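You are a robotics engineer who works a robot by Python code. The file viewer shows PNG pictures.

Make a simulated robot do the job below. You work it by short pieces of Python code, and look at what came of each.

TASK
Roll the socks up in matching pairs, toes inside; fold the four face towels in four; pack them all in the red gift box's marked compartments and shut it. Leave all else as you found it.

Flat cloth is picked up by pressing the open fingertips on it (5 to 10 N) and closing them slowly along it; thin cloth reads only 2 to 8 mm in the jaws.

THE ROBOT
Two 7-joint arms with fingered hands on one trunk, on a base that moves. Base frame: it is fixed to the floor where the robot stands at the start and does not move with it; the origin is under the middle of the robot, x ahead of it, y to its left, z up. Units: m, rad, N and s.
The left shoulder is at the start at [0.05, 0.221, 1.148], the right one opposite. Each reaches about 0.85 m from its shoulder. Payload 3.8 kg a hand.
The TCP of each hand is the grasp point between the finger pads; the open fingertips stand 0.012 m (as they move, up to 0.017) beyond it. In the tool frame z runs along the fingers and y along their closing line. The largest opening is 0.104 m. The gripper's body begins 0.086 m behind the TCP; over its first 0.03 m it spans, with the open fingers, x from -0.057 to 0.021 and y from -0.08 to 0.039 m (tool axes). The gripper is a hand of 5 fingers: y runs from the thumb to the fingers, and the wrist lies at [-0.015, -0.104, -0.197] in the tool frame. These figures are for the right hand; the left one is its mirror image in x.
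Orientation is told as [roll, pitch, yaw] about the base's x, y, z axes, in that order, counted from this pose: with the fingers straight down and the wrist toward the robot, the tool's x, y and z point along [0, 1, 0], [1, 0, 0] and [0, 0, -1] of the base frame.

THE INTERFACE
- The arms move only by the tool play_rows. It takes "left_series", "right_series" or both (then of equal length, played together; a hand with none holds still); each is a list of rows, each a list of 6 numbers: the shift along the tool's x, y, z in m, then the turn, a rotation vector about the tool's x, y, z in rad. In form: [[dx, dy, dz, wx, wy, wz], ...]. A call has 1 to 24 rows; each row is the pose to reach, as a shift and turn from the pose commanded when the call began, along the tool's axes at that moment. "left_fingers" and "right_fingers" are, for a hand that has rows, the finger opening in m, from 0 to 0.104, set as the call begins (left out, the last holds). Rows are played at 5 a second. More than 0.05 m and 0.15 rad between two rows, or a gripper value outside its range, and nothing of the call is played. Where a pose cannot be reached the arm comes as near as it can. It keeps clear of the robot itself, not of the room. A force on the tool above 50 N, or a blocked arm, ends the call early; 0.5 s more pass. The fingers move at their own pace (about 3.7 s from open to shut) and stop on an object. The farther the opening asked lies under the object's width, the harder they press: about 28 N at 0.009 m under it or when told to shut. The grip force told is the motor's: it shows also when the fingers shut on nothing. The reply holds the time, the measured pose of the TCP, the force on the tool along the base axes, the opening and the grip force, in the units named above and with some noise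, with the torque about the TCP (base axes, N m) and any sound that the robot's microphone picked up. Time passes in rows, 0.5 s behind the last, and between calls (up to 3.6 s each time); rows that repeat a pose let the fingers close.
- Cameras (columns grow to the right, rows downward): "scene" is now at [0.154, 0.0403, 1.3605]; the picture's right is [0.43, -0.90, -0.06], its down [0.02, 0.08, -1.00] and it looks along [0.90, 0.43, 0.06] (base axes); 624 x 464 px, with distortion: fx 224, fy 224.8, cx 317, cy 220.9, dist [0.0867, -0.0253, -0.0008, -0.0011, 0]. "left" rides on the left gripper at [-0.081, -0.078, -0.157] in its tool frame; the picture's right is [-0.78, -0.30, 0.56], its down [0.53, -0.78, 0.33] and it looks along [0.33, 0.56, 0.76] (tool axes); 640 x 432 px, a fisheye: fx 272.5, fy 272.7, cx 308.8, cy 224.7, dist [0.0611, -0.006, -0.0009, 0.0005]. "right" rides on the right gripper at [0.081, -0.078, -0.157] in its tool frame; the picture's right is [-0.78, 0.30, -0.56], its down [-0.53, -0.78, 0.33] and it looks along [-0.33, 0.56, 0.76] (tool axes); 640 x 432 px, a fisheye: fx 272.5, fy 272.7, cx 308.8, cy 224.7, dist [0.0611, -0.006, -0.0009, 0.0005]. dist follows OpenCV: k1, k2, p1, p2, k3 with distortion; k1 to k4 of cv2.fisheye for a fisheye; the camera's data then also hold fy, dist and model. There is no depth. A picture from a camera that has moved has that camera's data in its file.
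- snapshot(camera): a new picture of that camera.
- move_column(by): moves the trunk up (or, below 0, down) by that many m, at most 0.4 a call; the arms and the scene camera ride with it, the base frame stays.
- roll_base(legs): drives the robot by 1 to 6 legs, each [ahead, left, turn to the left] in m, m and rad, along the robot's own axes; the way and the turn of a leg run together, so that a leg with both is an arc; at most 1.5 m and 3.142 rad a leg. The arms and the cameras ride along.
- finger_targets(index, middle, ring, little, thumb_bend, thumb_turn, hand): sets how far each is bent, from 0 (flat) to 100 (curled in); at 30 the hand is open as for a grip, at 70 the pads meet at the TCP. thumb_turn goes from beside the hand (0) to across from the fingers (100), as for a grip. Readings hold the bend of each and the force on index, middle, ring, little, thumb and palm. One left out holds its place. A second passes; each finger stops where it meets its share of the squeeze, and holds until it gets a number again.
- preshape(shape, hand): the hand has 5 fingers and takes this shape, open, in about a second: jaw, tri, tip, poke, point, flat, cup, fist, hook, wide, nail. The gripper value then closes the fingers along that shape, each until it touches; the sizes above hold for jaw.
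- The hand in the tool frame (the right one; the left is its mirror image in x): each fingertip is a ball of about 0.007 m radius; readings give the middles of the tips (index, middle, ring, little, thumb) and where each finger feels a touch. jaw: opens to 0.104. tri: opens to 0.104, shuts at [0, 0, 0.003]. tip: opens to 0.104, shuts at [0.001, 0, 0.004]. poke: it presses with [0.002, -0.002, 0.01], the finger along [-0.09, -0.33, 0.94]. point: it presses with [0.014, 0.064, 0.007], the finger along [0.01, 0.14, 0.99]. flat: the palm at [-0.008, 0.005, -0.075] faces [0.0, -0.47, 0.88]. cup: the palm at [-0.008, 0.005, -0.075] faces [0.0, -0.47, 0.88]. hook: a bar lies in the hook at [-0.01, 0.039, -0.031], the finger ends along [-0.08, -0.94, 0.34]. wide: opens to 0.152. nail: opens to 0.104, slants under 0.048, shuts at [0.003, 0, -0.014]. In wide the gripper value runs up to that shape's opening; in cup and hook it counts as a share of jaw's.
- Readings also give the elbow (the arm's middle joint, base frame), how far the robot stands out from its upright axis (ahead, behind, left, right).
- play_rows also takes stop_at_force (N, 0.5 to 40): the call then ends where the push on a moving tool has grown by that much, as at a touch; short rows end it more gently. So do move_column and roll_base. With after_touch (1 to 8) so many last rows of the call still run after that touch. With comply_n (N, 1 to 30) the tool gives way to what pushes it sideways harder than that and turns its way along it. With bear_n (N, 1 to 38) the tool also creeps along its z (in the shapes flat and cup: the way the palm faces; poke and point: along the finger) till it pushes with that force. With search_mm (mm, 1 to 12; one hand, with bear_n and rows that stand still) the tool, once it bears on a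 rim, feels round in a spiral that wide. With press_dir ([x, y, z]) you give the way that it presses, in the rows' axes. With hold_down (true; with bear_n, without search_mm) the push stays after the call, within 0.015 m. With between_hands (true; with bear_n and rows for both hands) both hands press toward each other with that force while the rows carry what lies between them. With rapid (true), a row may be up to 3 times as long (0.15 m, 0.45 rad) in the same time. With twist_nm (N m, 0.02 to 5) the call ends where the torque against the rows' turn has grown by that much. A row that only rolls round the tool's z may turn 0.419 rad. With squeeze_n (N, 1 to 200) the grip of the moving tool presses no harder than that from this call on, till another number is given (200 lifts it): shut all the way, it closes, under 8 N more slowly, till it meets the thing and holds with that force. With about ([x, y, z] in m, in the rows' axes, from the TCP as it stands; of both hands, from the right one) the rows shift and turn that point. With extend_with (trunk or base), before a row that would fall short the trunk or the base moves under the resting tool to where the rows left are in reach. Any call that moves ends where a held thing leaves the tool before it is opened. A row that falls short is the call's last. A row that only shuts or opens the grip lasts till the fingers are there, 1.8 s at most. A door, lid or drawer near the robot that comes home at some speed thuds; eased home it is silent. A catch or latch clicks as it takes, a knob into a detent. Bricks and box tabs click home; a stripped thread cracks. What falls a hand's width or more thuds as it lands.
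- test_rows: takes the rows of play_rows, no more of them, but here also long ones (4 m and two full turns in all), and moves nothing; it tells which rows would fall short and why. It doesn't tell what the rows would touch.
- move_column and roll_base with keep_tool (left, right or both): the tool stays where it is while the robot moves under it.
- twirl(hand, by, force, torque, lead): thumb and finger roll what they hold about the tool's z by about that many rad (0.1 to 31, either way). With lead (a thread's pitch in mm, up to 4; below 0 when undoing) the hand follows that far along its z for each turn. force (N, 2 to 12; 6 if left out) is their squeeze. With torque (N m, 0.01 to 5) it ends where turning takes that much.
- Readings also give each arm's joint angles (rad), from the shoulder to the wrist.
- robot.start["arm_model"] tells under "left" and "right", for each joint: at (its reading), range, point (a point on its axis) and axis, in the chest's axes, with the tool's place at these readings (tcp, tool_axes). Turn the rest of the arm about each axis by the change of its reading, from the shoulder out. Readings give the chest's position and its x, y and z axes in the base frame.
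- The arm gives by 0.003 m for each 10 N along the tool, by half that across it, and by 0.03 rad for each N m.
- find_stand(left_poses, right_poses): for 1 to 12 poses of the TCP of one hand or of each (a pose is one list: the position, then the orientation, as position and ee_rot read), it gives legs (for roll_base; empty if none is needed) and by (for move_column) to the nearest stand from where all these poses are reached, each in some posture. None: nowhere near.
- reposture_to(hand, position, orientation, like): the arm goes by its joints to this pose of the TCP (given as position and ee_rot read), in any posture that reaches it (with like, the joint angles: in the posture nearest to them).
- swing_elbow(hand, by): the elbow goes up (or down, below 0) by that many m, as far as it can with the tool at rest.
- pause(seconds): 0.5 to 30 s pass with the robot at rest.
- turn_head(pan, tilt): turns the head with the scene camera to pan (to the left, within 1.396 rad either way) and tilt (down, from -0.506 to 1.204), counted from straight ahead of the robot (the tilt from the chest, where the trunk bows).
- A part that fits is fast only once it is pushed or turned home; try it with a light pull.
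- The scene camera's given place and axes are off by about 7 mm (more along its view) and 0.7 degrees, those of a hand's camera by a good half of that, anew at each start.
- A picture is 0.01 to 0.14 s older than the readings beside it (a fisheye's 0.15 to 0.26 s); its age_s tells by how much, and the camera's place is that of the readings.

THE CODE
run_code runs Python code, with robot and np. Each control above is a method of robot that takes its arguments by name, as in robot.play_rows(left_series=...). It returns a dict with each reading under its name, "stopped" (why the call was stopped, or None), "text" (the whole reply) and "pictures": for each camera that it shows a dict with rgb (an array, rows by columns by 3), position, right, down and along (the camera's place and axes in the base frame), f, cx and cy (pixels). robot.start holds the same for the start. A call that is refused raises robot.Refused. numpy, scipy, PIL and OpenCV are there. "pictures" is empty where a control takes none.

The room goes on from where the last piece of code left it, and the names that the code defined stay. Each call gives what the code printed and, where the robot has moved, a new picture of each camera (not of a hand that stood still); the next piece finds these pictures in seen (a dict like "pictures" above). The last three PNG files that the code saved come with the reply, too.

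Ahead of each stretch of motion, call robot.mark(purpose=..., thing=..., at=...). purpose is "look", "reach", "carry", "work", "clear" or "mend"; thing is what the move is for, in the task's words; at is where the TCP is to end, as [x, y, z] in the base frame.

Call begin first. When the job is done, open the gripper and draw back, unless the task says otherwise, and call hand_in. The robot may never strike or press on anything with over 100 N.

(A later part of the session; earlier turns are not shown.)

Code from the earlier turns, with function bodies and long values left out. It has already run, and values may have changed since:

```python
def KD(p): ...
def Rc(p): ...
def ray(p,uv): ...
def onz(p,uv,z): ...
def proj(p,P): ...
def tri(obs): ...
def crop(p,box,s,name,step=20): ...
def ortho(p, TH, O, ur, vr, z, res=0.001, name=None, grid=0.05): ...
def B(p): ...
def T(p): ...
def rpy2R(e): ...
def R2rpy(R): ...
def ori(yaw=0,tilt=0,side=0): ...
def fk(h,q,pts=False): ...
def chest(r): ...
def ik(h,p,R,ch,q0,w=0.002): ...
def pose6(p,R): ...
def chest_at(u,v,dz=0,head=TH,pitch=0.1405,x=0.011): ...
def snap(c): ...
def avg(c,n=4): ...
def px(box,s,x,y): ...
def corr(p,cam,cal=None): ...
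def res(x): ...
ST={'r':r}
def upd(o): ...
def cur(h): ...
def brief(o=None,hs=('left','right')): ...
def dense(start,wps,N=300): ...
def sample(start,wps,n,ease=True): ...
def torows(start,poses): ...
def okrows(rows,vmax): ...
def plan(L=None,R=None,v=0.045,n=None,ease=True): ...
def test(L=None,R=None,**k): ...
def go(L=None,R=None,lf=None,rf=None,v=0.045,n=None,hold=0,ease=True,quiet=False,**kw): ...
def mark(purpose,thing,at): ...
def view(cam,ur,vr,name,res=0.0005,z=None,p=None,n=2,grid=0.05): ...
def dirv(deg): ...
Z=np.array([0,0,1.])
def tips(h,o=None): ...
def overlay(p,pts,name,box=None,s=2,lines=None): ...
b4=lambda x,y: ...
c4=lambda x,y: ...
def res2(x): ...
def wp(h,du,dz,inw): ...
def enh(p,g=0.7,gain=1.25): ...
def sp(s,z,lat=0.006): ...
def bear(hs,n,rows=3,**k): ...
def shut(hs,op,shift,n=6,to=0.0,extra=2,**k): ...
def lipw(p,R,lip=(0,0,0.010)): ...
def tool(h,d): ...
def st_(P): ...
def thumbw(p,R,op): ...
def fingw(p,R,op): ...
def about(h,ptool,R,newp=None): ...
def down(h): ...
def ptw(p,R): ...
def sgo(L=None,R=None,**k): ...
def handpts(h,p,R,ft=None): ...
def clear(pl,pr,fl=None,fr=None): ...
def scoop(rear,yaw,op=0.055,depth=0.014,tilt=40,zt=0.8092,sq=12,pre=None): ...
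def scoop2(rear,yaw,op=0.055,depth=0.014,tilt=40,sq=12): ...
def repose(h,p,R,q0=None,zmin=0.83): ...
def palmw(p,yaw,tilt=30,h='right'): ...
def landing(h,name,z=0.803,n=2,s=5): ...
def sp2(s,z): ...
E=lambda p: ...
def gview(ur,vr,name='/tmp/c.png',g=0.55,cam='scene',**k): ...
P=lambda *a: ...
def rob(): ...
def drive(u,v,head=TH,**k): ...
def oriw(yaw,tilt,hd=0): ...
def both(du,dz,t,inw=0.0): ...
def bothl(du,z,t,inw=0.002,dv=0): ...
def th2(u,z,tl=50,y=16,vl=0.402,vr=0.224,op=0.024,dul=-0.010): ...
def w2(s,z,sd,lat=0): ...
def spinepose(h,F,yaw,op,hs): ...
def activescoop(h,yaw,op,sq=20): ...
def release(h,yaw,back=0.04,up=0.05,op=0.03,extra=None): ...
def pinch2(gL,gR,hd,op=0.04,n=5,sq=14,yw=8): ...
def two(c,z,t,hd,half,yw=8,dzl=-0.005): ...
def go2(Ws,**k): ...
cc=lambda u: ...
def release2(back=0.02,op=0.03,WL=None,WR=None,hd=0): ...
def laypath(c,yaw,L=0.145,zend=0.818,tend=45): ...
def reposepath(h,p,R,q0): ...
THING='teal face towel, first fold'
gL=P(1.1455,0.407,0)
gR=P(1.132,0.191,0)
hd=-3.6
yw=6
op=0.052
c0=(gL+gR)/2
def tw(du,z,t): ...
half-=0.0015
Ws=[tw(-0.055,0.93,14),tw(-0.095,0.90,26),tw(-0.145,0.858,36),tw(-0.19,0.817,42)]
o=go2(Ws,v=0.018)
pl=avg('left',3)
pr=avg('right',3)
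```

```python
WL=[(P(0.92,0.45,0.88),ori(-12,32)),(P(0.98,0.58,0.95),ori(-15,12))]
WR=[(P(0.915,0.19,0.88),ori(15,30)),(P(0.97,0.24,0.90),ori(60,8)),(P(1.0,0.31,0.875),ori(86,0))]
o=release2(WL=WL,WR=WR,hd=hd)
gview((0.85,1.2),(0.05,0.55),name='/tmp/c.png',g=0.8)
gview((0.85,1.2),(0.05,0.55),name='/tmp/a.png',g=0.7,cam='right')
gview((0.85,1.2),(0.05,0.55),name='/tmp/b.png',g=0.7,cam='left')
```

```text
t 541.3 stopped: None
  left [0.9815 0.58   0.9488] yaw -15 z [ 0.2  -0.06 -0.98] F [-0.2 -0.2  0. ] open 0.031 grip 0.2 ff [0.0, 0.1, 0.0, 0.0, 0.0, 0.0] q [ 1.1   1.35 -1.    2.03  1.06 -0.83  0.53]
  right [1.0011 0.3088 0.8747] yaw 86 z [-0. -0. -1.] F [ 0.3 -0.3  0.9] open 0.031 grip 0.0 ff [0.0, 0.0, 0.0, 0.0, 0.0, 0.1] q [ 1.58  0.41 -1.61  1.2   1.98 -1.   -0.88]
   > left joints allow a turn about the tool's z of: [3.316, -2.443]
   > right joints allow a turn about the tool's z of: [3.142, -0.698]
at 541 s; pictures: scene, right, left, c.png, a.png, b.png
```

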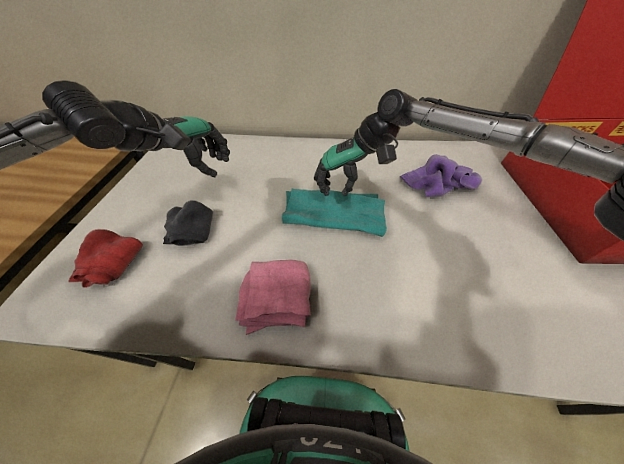

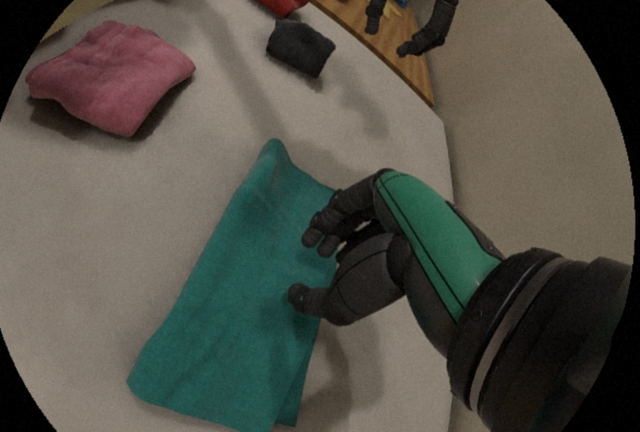

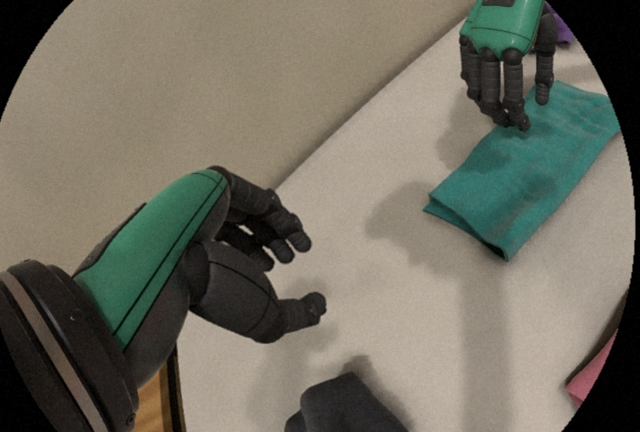

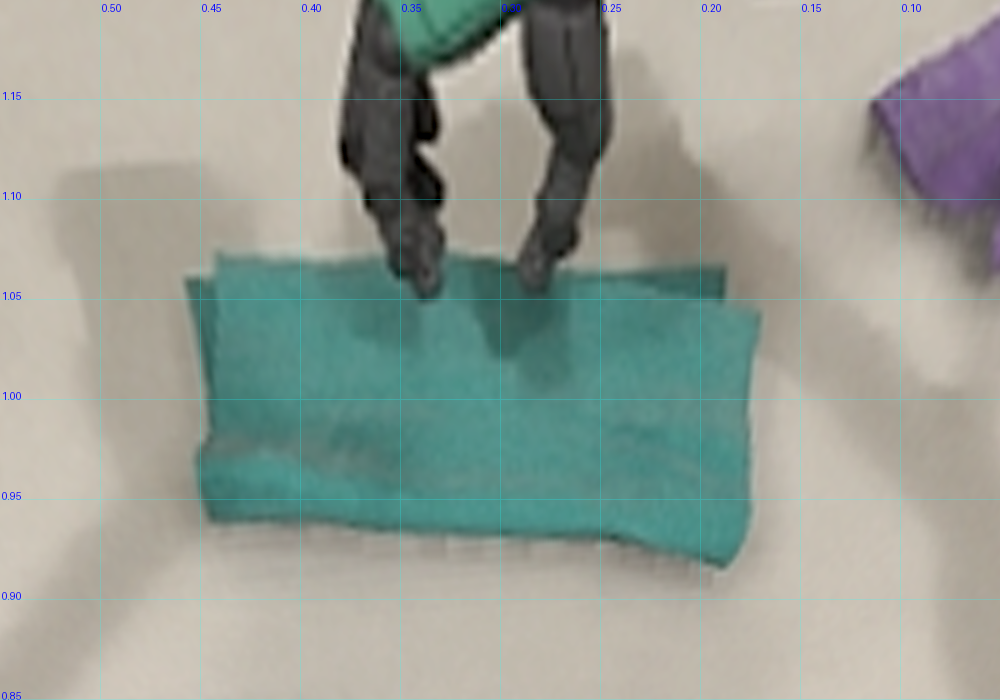

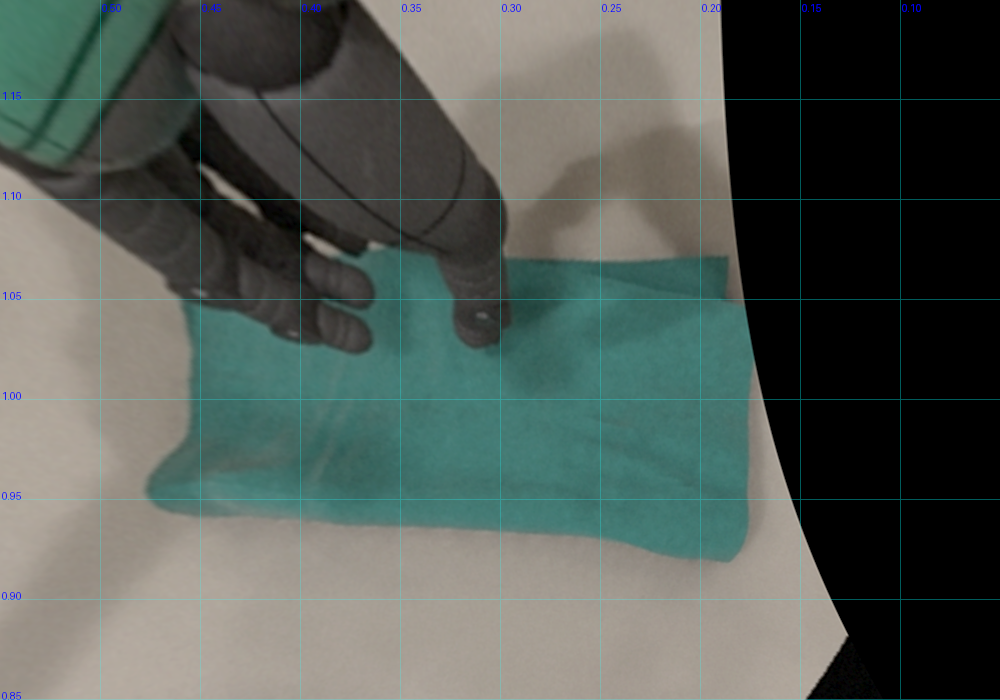

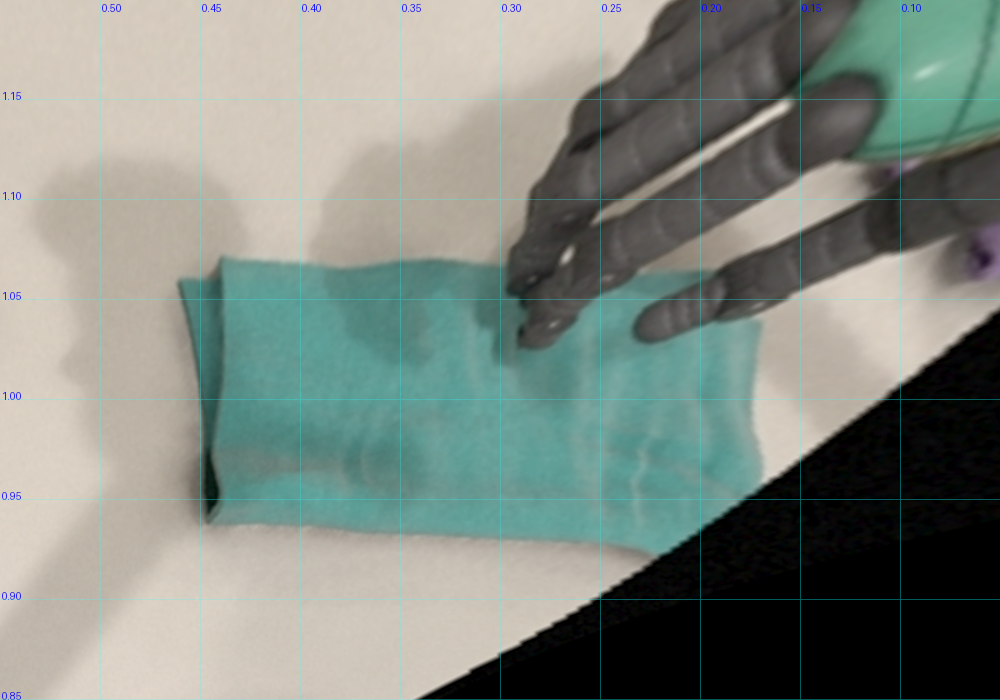

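```python
THING='teal face towel, second fold'
g=P(0.999,0.314,0);Rk=ori(87,0)
mark('reach',THING,g+Z*0.82)
o=sgo(R=[(g+Z*0.85,Rk),(g+Z*0.8225,Rk)],rf=0.052,v=0.015,quiet=True)
mark('work',THING,g+Z*0.97)
o=bear(('right',),6,4);print(tips('right').round(4),o['right_opening'])
o=shut(('right',),0.052,0.0,n=6,extra=3,squeeze_n=24);brief(o,['right'])
pr=avg('right',3);crop(enh(pr),(130,130,430,432),3,'/tmp/a.png')
o=sgo(R=[(g+Z*0.87,Rk),(g+P(0,-0.005,0.97),Rk)],v=0.025)
pl=avg('left',3);pr=avg('right',3);ps=avg('scene',4)
crop(enh(pr),(130,130,430,432),3,'/tmp/b.png')
crop(enh(ps),(270,100,410,240),7,'/tmp/c.png')
```

```text
[[0.9947 0.3481 0.816 ]
 [1.0121 0.3462 0.8159]
 [1.0285 0.3461 0.8207]
 [1.0424 0.3471 0.8324]
 [0.9973 0.2808 0.8171]] 0.0514
t 549.1 stopped: None
  right [0.9992 0.3145 0.8222] yaw 87 z [ 0.01 -0.   -1.  ] F [ 1.1 -0.6  5.7] open 0.0 grip 23.9 ff [0.0, 0.0, 0.0, 0.0, 0.0, 0.0] q [ 1.48  0.37 -1.6   1.13  1.94 -0.94 -0.96]
   > right joints allow a turn about the tool's z of: [0.524, -0.524]
t 551.1 stopped: None
  right [0.9993 0.3086 0.9669] yaw 87 z [-0.01  0.   -1.  ] F [ 0.4 -0.4  0.4] open 0.0 grip 24.0 ff [0.0, 0.0, 0.0, 0.1, 0.1, 0.1] q [ 1.7   0.42 -1.51  1.23  2.   -1.15 -0.81]
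   > right joints allow a turn about the tool's z of: [3.316, -0.698]
at 553 s; pictures: scene, right, a.png, b.png, c.png
```

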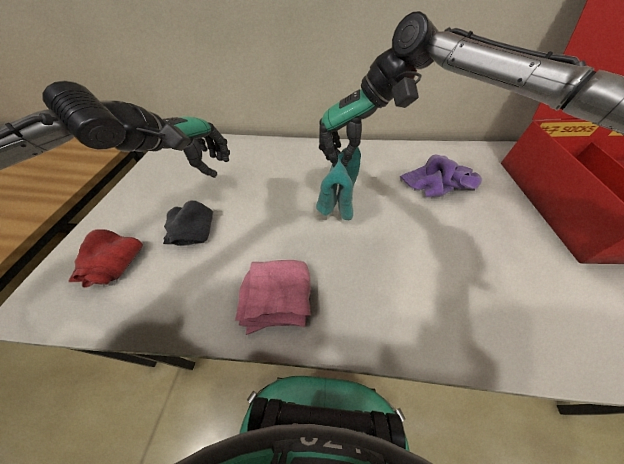

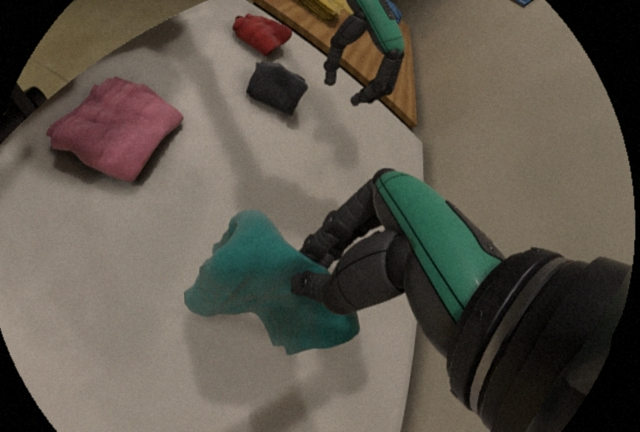

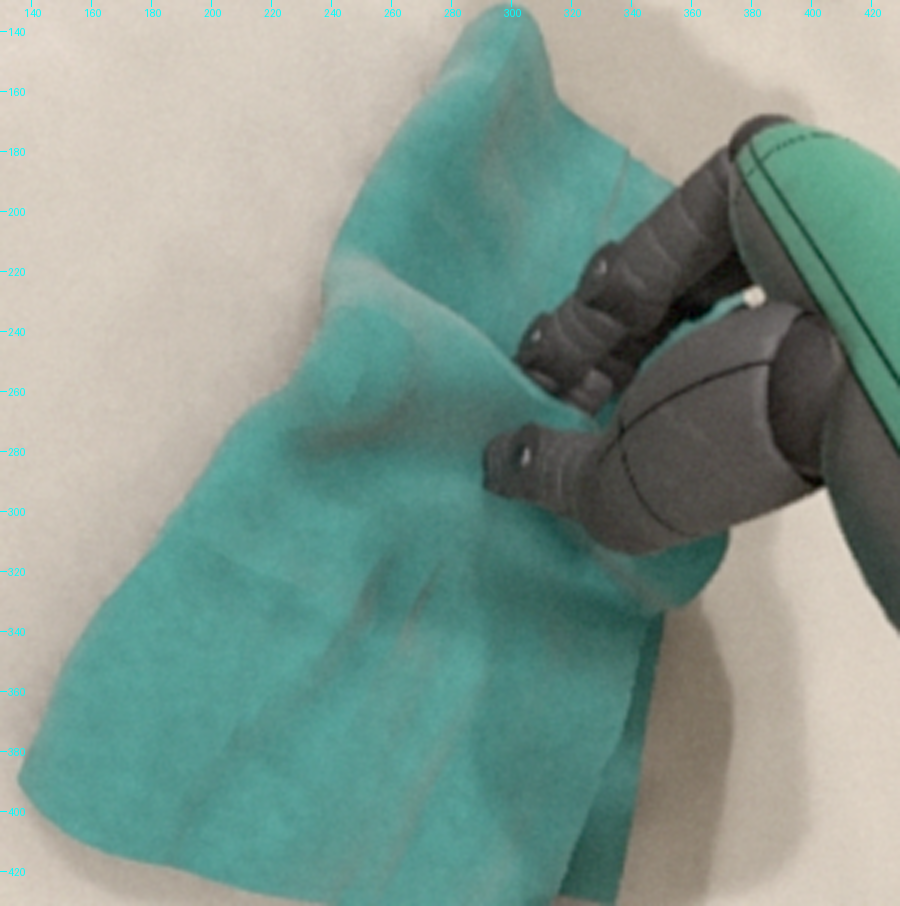

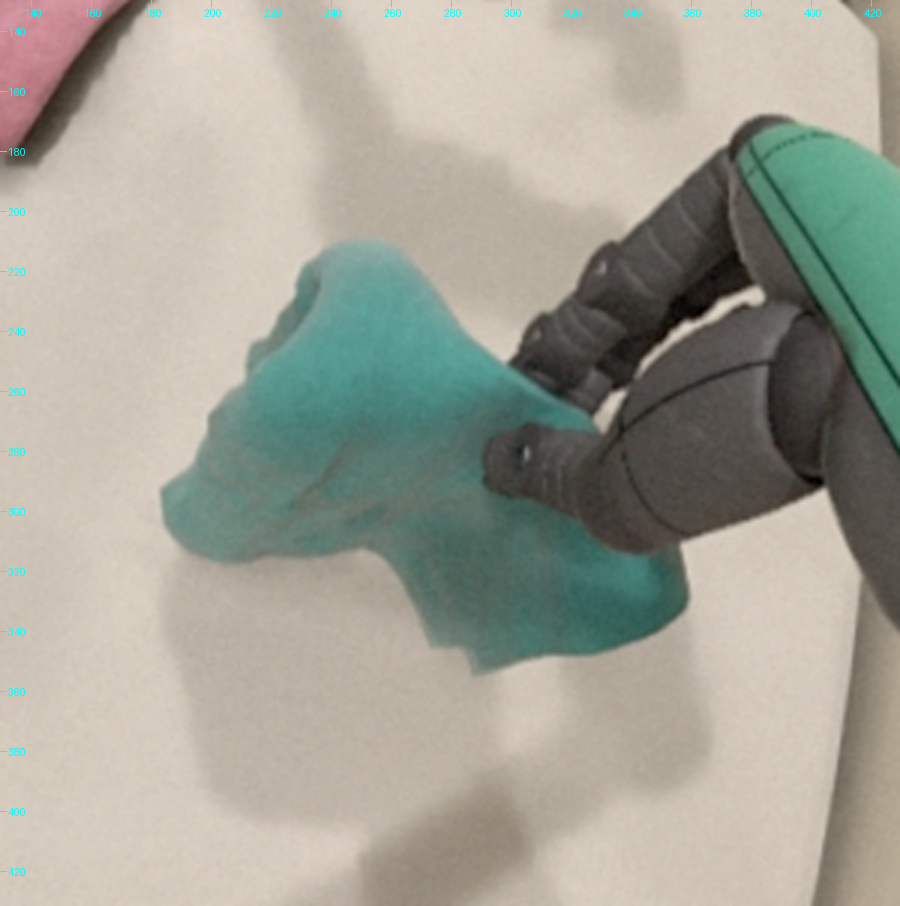

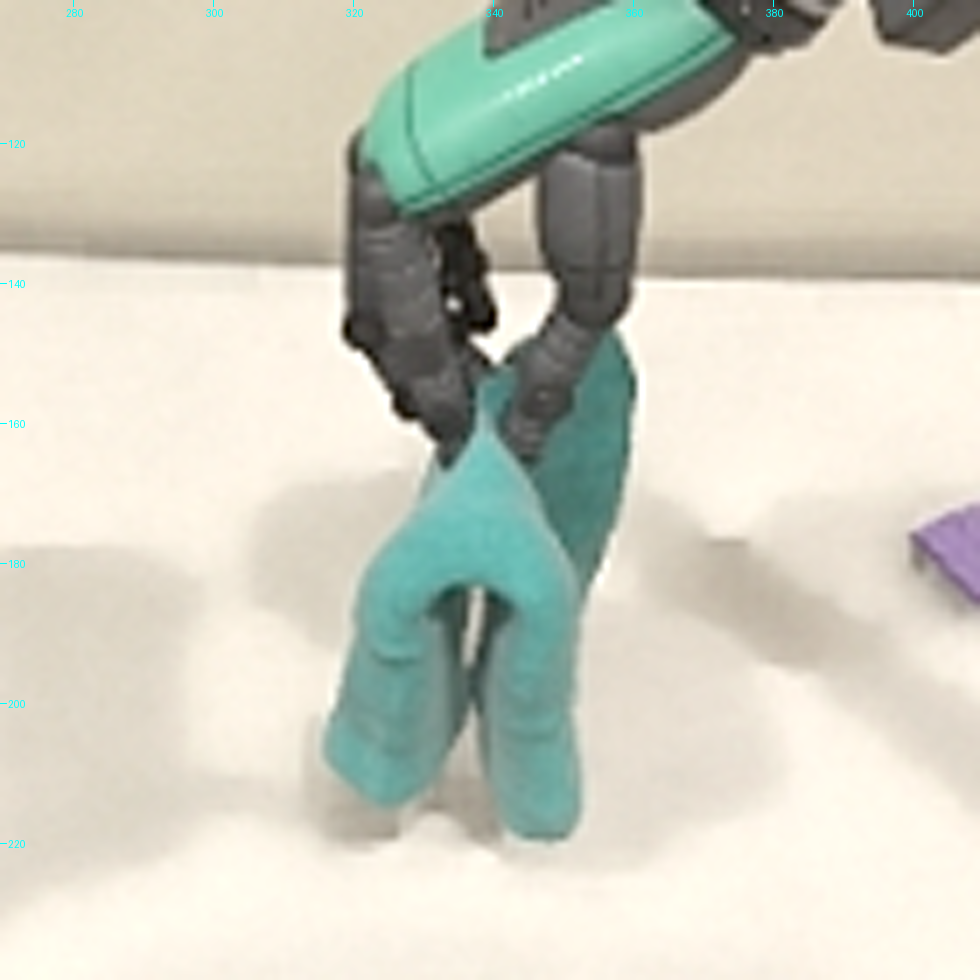

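```python
def laypath(end,yaw,z0=0.797,zend=0.029,tend=45):
    D=dirv(yaw);e=P(end[0],end[1],z0)
    return [lipw(e+D*d+Z*z,ori(yaw,t*tend)) for d,z,t in [(0.19,0.158,0.2),(0.15,0.137,0.42),(0.10,0.112,0.66),(0.045,0.071,0.9),(0,zend,1)]]
yaw=80
W=[(P(0.90,0.20,0.975),ori(84,3))]+laypath((0.755,-0.12),yaw)
test(R=W)
mark('carry',THING,W[-1][0])
o=sgo(R=W[:2],v=0.035,quiet=True)
o=sgo(R=W[2:],v=0.02)
pr=avg('right',3);ps=avg('scene',4)
crop(enh(pr),(130,130,430,432),3,'/tmp/b.png')
crop(enh(ps),(420,220,624,400),5,'/tmp/c.png')
```

```text
16 rows: every row is in reach
right fingertips at the last pose, as now bent (base frame): [[0.692, 0.313, 0.832], [0.705, 0.321, 0.832], [0.724, 0.322, 0.831], [0.74, 0.32, 0.841], [0.702, 0.303, 0.819]]
Traceback (most recent call last):
  File "code184", line 9, in <module>
    o=sgo(R=W[2:],v=0.02)
  File "code48", line 5, in sgo
    if 'every row is in reach' not in t: raise RuntimeError(t)
                                         ^^^^^^^^^^^^^^^^^^^^^
RuntimeError: right hand would fall short: row 11, 12, 13, 14, 15 (row 11: joint 3, 5 at its end (1 is at the shoulder); short by 0.003 m and 0.017 rad; another posture of the arm reaches the last pose; with extend_with the robot looks for a place from which the rows are in reach)
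right fingertips at the last pose, as now bent (base frame): [[0.691, 0.314, 0.833], [0.706, 0.323, 0.832], [0.723, 0.323, 0.833], [0.74, 0.321, 0.842], [0.702, 0.305, 0.82]]
at 557 s; pictures: scene, right
```

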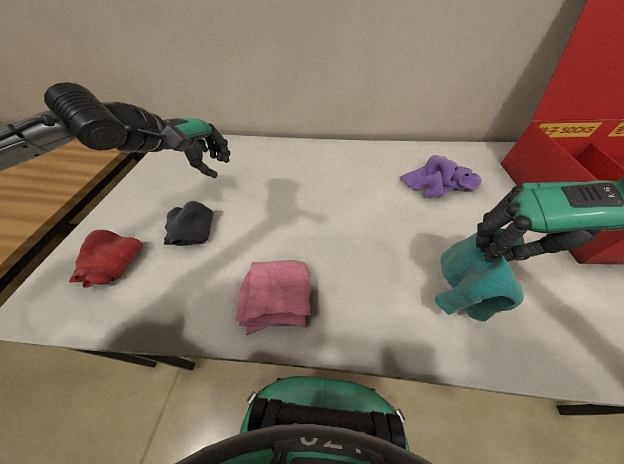

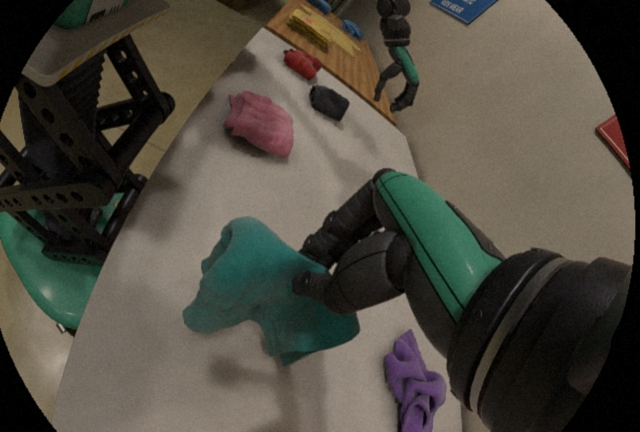

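```python
brief(None,['right'])
for yaw,end,te in [(80,(0.755,-0.12),34),(87,(0.775,-0.12),40),(90,(0.785,-0.12),45),(87,(0.775,-0.11),32),(65,(0.74,-0.11),40)]:
    W=laypath(end,yaw,tend=te)[1:]
    print(yaw,end,te);test(R=W,v=0.02)
```

```text
t 556.2 stopped: None
  right [0.7873 0.065  0.9641] yaw 80 z [ 0.03  0.15 -0.99] F [-0.1 -0.5  0.2] open 0.0 grip 24.3 ff [0.1, 0.0, 0.0, 0.0, 0.0, 0.0] q [ 1.52  1.68 -1.42  2.21  2.25 -1.05 -1.07]
   > right joints allow a turn about the tool's z of: [0.698, -2.618]
80 (0.755, -0.12) 34
14 rows: right hand would fall short: row 14 (row 14: joint 3, 5 at its end (1 is at the shoulder); short by 0.007 m and 0.017 rad; another posture of the arm reaches the last pose; with extend_with the robot looks for a place from which the rows are in reach)
right fingertips at the last pose, as now bent (base frame): [[0.691, 0.315, 0.833], [0.706, 0.324, 0.832], [0.723, 0.325, 0.834], [0.739, 0.324, 0.844], [0.702, 0.304, 0.823]]
87 (0.775, -0.12) 40
16 rows: right hand would fall short: row 12, 13, 14, 15, 16 (row 12: joint 3, 5 at its end (1 is at the shoulder); short by 0.01 m and 0.017 rad; another posture of the arm reaches the last pose; with extend_with the robot looks for a place from which the rows are in reach)
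right fingertips at the last pose, as now bent (base frame): [[0.708, 0.325, 0.833], [0.722, 0.336, 0.832], [0.739, 0.338, 0.833], [0.755, 0.338, 0.843], [0.72, 0.316, 0.821]]
90 (0.785, -0.12) 45
17 rows: every row is in reach
right fingertips at the last pose, as now bent (base frame): [[0.717, 0.33, 0.833], [0.73, 0.341, 0.832], [0.747, 0.345, 0.833], [0.764, 0.345, 0.842], [0.729, 0.323, 0.82]]
87 (0.775, -0.11) 32
15 rows: every row is in reach
right fingertips at the last pose, as now bent (base frame): [[0.702, 0.334, 0.833], [0.716, 0.345, 0.832], [0.733, 0.348, 0.834], [0.748, 0.349, 0.845], [0.715, 0.324, 0.823]]
65 (0.74, -0.11) 40
19 rows: every row is in reach
right fingertips at the last pose, as now bent (base frame): [[0.673, 0.316, 0.833], [0.689, 0.32, 0.832], [0.706, 0.317, 0.833], [0.721, 0.31, 0.843], [0.68, 0.303, 0.821]]
at 558 s; pictures: scene
```

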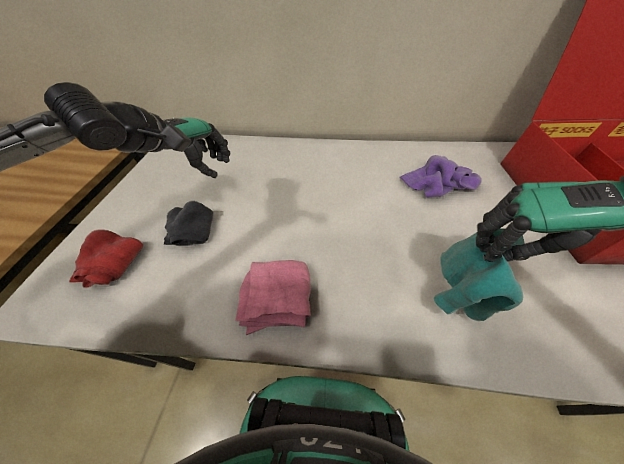

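```python
yaw=82
W=laypath((0.768,-0.095),yaw,tend=35)[1:]
mark('carry',THING,W[-1][0])
o=sgo(R=W,v=0.02)
pr=avg('right',3);ps=avg('scene',4)
crop(enh(pr),(130,130,430,432),3,'/tmp/b.png')
crop(enh(ps),(420,220,624,400),5,'/tmp/c.png')
```

```text
Traceback (most recent call last):
  File "code186", line 4, in <module>
    o=sgo(R=W,v=0.02)
  File "code48", line 5, in sgo
    if 'every row is in reach' not in t: raise RuntimeError(t)
                                         ^^^^^^^^^^^^^^^^^^^^^
RuntimeError: right hand would fall short: row 14, 15 (row 14: joint 3, 5 at its end (1 is at the shoulder); short by 0.014 m and 0.017 rad; another posture of the arm reaches the last pose; with extend_with the robot looks for a place from which the rows are in reach)
right fingertips at the last pose, as now bent (base frame): [[0.688, 0.343, 0.833], [0.702, 0.352, 0.832], [0.72, 0.353, 0.834], [0.735, 0.353, 0.844], [0.7, 0.332, 0.823]]
at 558 s; pictures: scene
```

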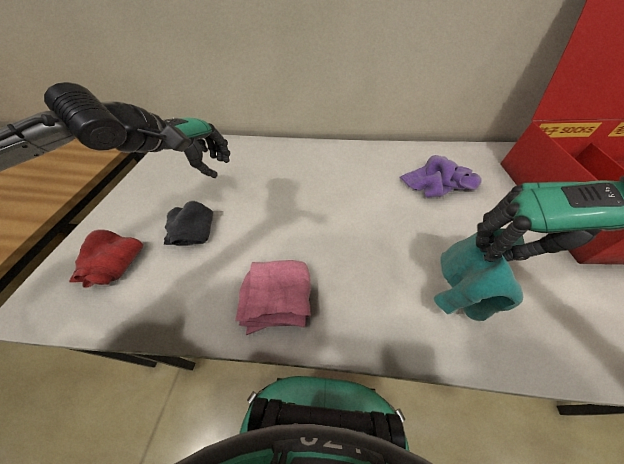

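```python
def simq(h,W,n=14,q0=None,ch=None,start=None):
    q=np.array(ST['r'][h+'_joint angles']) if q0 is None else q0;ch=ch or chest(ST['r']);out=[]
    for p,R in sample(start or cur(h),W,n,False):
        q,e=ik(h,B(p),R,ch,q);out.append(np.r_[q,e])
    return np.array(out)
for yaw,end,te in [(82,(0.768,-0.095),35),(65,(0.74,-0.10),40),(55,(0.72,-0.08),42),(45,(0.71,-0.06),42),(90,(0.785,-0.10),45)]:
    W=laypath(end,yaw,tend=te)[1:];print(yaw,W[0][0].round(3));print(simq('right',W)[[4,9,13]].round(2));o=test(R=W,v=0.02)
```

```text
82 [0.789 0.051 0.944]
[[ 1.46  1.74 -1.59  1.99  2.58 -1.11 -1.6   0.  ]
 [ 1.59  1.69 -1.92  1.67  2.81 -1.31 -1.98  0.  ]
 [ 2.11  1.68 -2.52  1.47  2.81 -1.41 -2.11  0.01]]
15 rows: right hand would fall short: row 14, 15 (row 14: joint 3, 5 at its end (1 is at the shoulder); short by 0.014 m and 0.017 rad; another posture of the arm reaches the last pose; with extend_with the robot looks for a place from which the rows are in reach)
right fingertips at the last pose, as now bent (base frame): [[0.688, 0.343, 0.833], [0.702, 0.352, 0.832], [0.72, 0.353, 0.834], [0.735, 0.353, 0.844], [0.7, 0.332, 0.823]]
65 [0.802 0.033 0.944]
[[ 1.49  1.82 -1.55  2.18  2.4  -0.82 -1.22  0.  ]
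 [ 1.72  1.94 -2.04  1.89  2.81 -1.07 -1.88  0.  ]
 [ 2.17  1.98 -2.52  1.56  2.81 -1.33 -2.05  0.  ]]
19 rows: every row is in reach
right fingertips at the last pose, as now bent (base frame): [[0.667, 0.324, 0.833], [0.684, 0.329, 0.832], [0.7, 0.325, 0.833], [0.715, 0.319, 0.843], [0.675, 0.311, 0.821]]
55 [0.804 0.04  0.944]
[[ 1.48  1.83 -1.51  2.28  2.25 -0.73 -0.99  0.  ]
 [ 1.74  2.1  -2.05  2.11  2.73 -0.85 -1.75  0.  ]
 [ 2.04  2.18 -2.43  1.75  2.81 -1.18 -2.05  0.  ]]
23 rows: every row is in reach
right fingertips at the last pose, as now bent (base frame): [[0.639, 0.33, 0.833], [0.656, 0.332, 0.832], [0.672, 0.325, 0.833], [0.686, 0.316, 0.843], [0.645, 0.317, 0.821]]
45 [0.814 0.044 0.944]
[[ 1.47  1.82 -1.47  2.31  2.14 -0.68 -0.82  0.  ]
 [ 1.82  2.21 -2.08  2.3   2.49 -0.62 -1.47  0.  ]
 [ 2.07  2.44 -2.41  1.94  2.65 -1.03 -1.94  0.  ]]
27 rows: every row is in reach
right fingertips at the last pose, as now bent (base frame): [[0.62, 0.342, 0.833], [0.637, 0.341, 0.832], [0.651, 0.332, 0.833], [0.663, 0.32, 0.843], [0.623, 0.328, 0.821]]
90 [0.785 0.047 0.943]
[[ 1.46  1.65 -1.54  1.97  2.57 -1.19 -1.58  0.  ]
 [ 2.22  1.63 -2.52  1.58  2.81 -1.45 -2.    0.01]
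 [ 2.12  1.64 -2.52  1.44  2.81 -1.5  -2.15  0.06]]
17 rows: every row is in reach
right fingertips at the last pose, as now bent (base frame): [[0.706, 0.347, 0.833], [0.719, 0.358, 0.832], [0.736, 0.361, 0.833], [0.752, 0.361, 0.842], [0.718, 0.339, 0.82]]
at 558 s; pictures: scene
```

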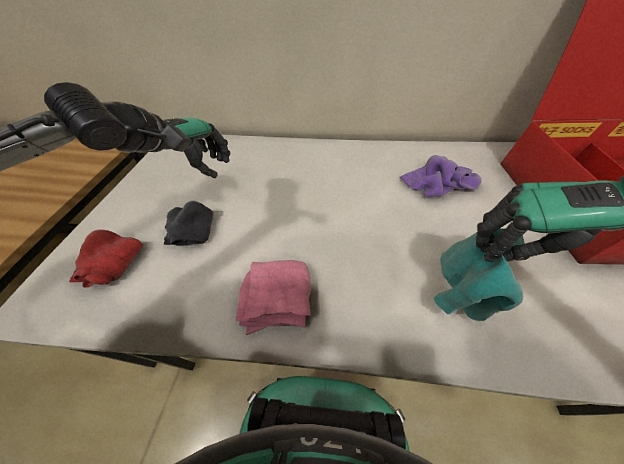

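```python
for yaw,end,te in [(15,(0.88,-0.06),40),(25,(0.88,-0.04),38),(5,(0.87,-0.05),40),(40,(0.87,-0.03),38),(60,(0.85,0.03),38)]:
    W=laypath(end,yaw,tend=te);print(yaw,W[0][0].round(3));print(simq('right',W,24)[[9,15,19,23]].round(2));o=test(R=W,v=0.025)
```

```text
15 [ 1.062 -0.011  0.965]
[[ 1.64  1.12 -1.5   1.49  1.79 -0.82 -0.35  0.  ]
 [ 1.65  1.28 -1.59  1.74  1.29 -0.63  0.33  0.  ]
 [ 1.75  1.66 -2.02  2.07  0.08 -0.17  1.35  0.  ]
 [ 1.92  1.85 -2.52  2.05 -1.74 -0.39  2.9   0.  ]]
49 rows: every row is in reach
right fingertips at the last pose, as now bent (base frame): [[0.762, 0.439, 0.833], [0.776, 0.429, 0.832], [0.784, 0.414, 0.833], [0.789, 0.399, 0.843], [0.757, 0.425, 0.821]]
25 [1.051 0.04  0.965]
[[ 1.65  1.08 -1.51  1.54  1.78 -0.82 -0.34  0.  ]
 [ 1.61  1.33 -1.6   1.85  1.39 -0.53  0.15  0.  ]
 [ 1.49  1.64 -1.78  2.05  1.22 -0.01  0.15  0.  ]
 [ 1.35  1.72 -1.98  2.    1.14  0.45  0.09  0.  ]]
47 rows: every row is in reach
right fingertips at the last pose, as now bent (base frame): [[0.751, 0.455, 0.833], [0.766, 0.448, 0.832], [0.777, 0.434, 0.833], [0.784, 0.42, 0.844], [0.748, 0.44, 0.822]]
5 [ 1.058 -0.034  0.965]
[[ 1.64  1.17 -1.5   1.51  1.76 -0.81 -0.3   0.  ]
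 [ 1.68  1.22 -1.57  1.69  1.17 -0.78  0.54  0.  ]
 [ 1.5   1.64 -1.77  2.16  0.05 -0.43  1.48  0.  ]
 [ 1.47  1.74 -2.2   2.19 -1.18 -0.67  2.44  0.  ]]
49 rows: every row is in reach
right fingertips at the last pose, as now bent (base frame): [[0.749, 0.443, 0.833], [0.761, 0.431, 0.832], [0.766, 0.414, 0.833], [0.768, 0.398, 0.843], [0.742, 0.429, 0.821]]
40 [1.015 0.091 0.965]
[[ 1.64  1.1  -1.5   1.67  1.77 -0.83 -0.33  0.  ]
 [ 1.48  1.45 -1.54  1.94  1.9  -0.42 -0.5   0.  ]
 [ 2.24  1.7  -2.52  1.97  2.81 -0.33 -1.61  0.  ]
 [ 2.16  1.92 -2.52  1.95  2.81 -0.47 -1.8   0.02]]
42 rows: every row is in reach
right fingertips at the last pose, as now bent (base frame): [[0.736, 0.457, 0.833], [0.753, 0.454, 0.832], [0.767, 0.443, 0.833], [0.778, 0.432, 0.844], [0.738, 0.441, 0.822]]
60 [0.944 0.193 0.965]
[[ 1.63  1.04 -1.5   1.88  1.77 -0.84 -0.33  0.  ]
 [ 1.36  1.41 -1.45  2.03  2.19 -0.52 -0.92  0.  ]
 [-0.01  1.5  -0.28  1.96  2.81 -0.57 -1.71  0.  ]
 [-0.41  1.29  0.06  1.8   2.81 -0.79 -1.91  0.  ]]
40 rows: every row is in reach
right fingertips at the last pose, as now bent (base frame): [[0.687, 0.494, 0.833], [0.703, 0.497, 0.832], [0.72, 0.492, 0.833], [0.734, 0.485, 0.844], [0.693, 0.48, 0.822]]
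at 558 s; pictures: scene
```

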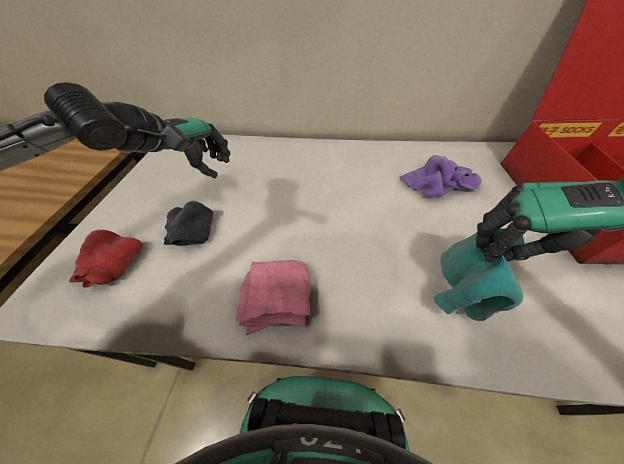

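```python
yaw=65
W=laypath((0.735,-0.10),yaw,tend=38)[1:]
mark('carry',THING,W[-1][0])
o=sgo(R=W,v=0.022)
pr=avg('right',3);ps=avg('scene',4)
crop(enh(pr),(130,130,430,432),3,'/tmp/b.png')
crop(enh(ps),(420,220,624,400),5,'/tmp/c.png')
```

```text
t 561.8 stopped: None
  right [ 0.733  -0.1052  0.8338] yaw 65 z [ 0.26  0.56 -0.79] F [ 0.1 -0.3  1. ] open 0.0 grip 24.0 ff [0.0, 0.0, 0.0, 0.0, 0.0, 0.0] q [ 2.01  1.94 -2.42  1.59  2.85 -1.3  -2.09]
   > right joints allow a turn about the tool's z of: [2.793, -1.396]
at 562 s; pictures: scene, right, b.png, c.png
```

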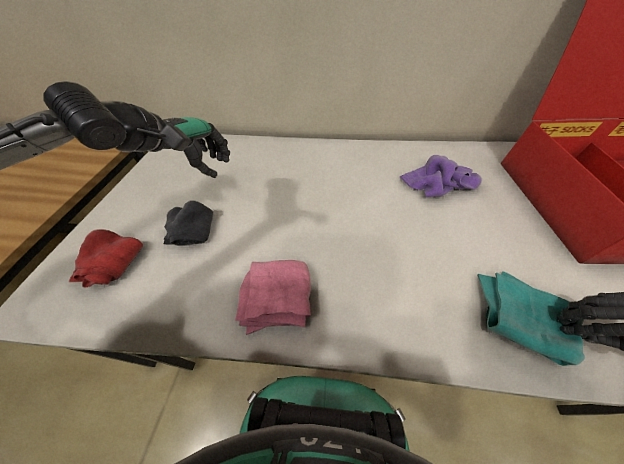

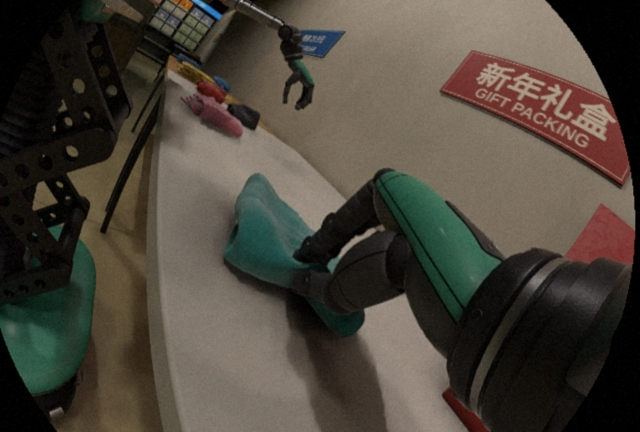

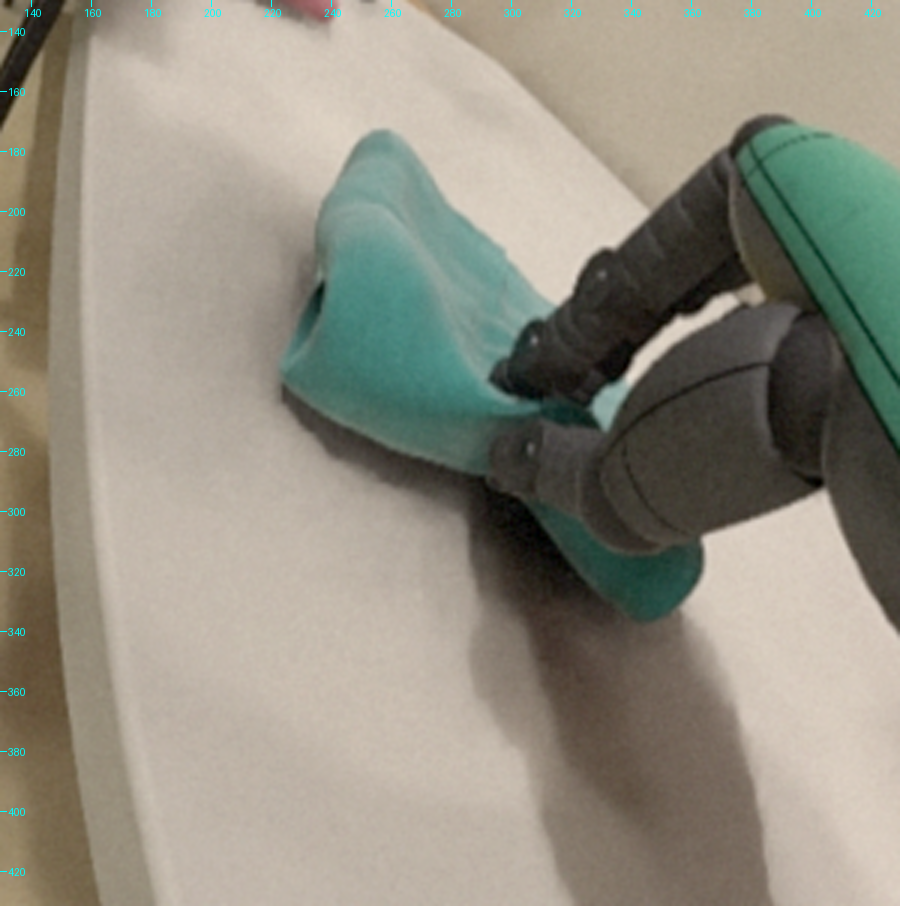

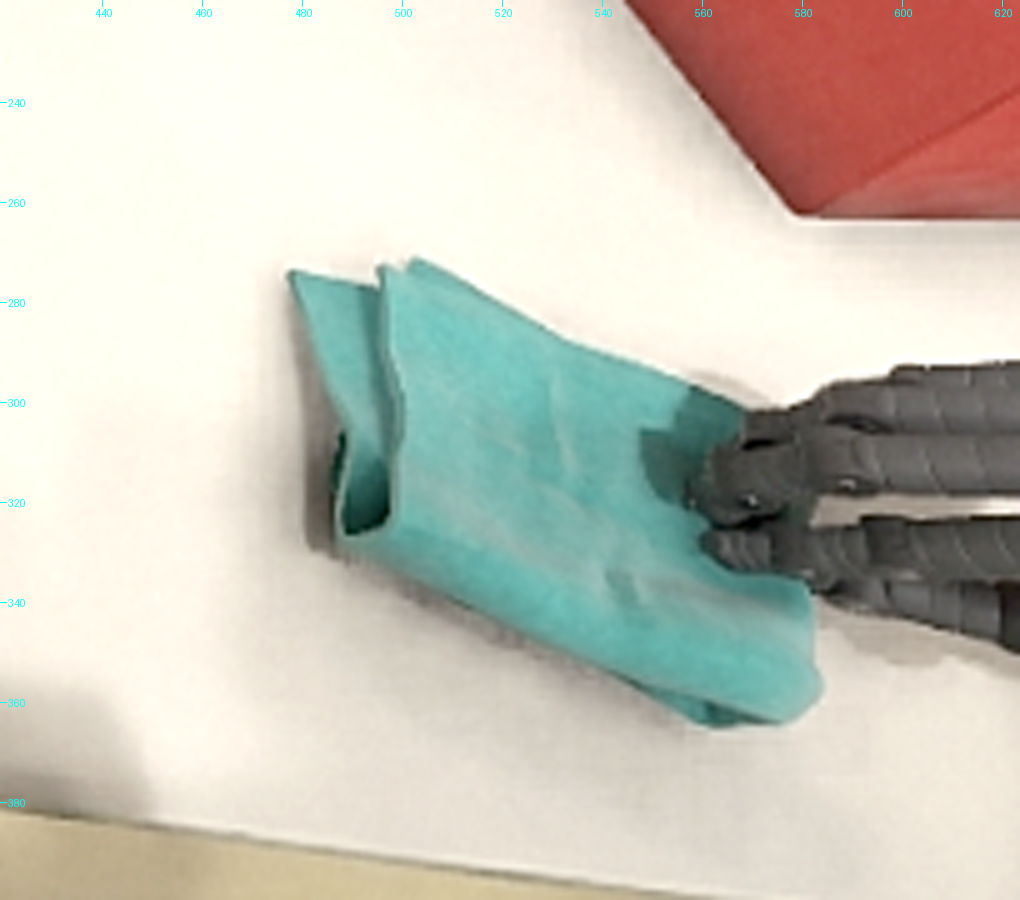

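```python
o=release('right',65,extra=[(P(0.725,-0.125,0.875),ori(63,28)),(P(0.78,-0.03,0.94),ori(55,8))])
gview((0.60,0.95),(-0.25,0.15),name='/tmp/a.png',g=0.8,z=0.81)
THING='purple face towel, spread'
mark('reach',THING,P(1.10,0.10,0.93))
o=sgo(R=[(P(0.92,0.02,0.95),ori(30,0)),(P(1.08,-0.02,0.935),ori(10,0))],L=[(P(1.02,0.45,0.95),ori(-20,5)),(P(1.08,0.30,0.93),ori(-30,5))],v=0.04)
print(clear(cur('left'),cur('right')))
pl=corr(avg('left',6),'left');pr=corr(avg('right',6),'right');ps=corr(avg('scene',8),'scene')
gview((1.0,1.32),(-0.16,0.2),name='/tmp/b.png',g=0.7,cam='right',res=0.0004,z=0.81)
gview((1.0,1.32),(-0.16,0.2),name='/tmp/c.png',g=0.7,cam='left',res=0.0004,z=0.81)
```

```text
t 565.8 stopped: None
  right [ 0.7804 -0.03    0.9406] yaw 55 z [ 0.08  0.12 -0.99] F [ 0.  -0.4  0.8] open 0.0312 grip 0.1 ff [0.0, 0.1, 0.0, 0.1, 0.1, 0.0] q [ 1.61  1.98 -1.59  2.22  2.16 -0.92 -0.97]
   > right joints allow a turn about the tool's z of: [0.698, -2.793]
t 568.6 stopped: None
  left [1.0797 0.2994 0.9306] yaw -30 z [ 0.07 -0.05 -1.  ] F [-0.3  0.2  0. ] open 0.031 grip 0.0 ff [0.0, 0.1, 0.1, 0.0, 0.0, 0.0] q [ 1.39  0.38 -1.19  1.34  0.94 -1.06  0.42]
  right [ 1.0804 -0.021   0.9343] yaw 10 z [-0.  0. -1.] F [ 0.4 -0.3  0.8] open 0.0312 grip 0.0 ff [0.0, 0.1, 0.1, 0.0, 0.0, 0.0] q [ 1.59  0.99 -1.45  1.37  1.36 -0.95  0.24]
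   > left joints allow a turn about the tool's z of: [1.047, -1.745]
   > right joints allow a turn about the tool's z of: [2.094, -1.047]
(np.float64(0.178), np.int64(15), np.int64(15))
at 569 s; pictures: scene, right, left, a.png, b.png, c.png
```

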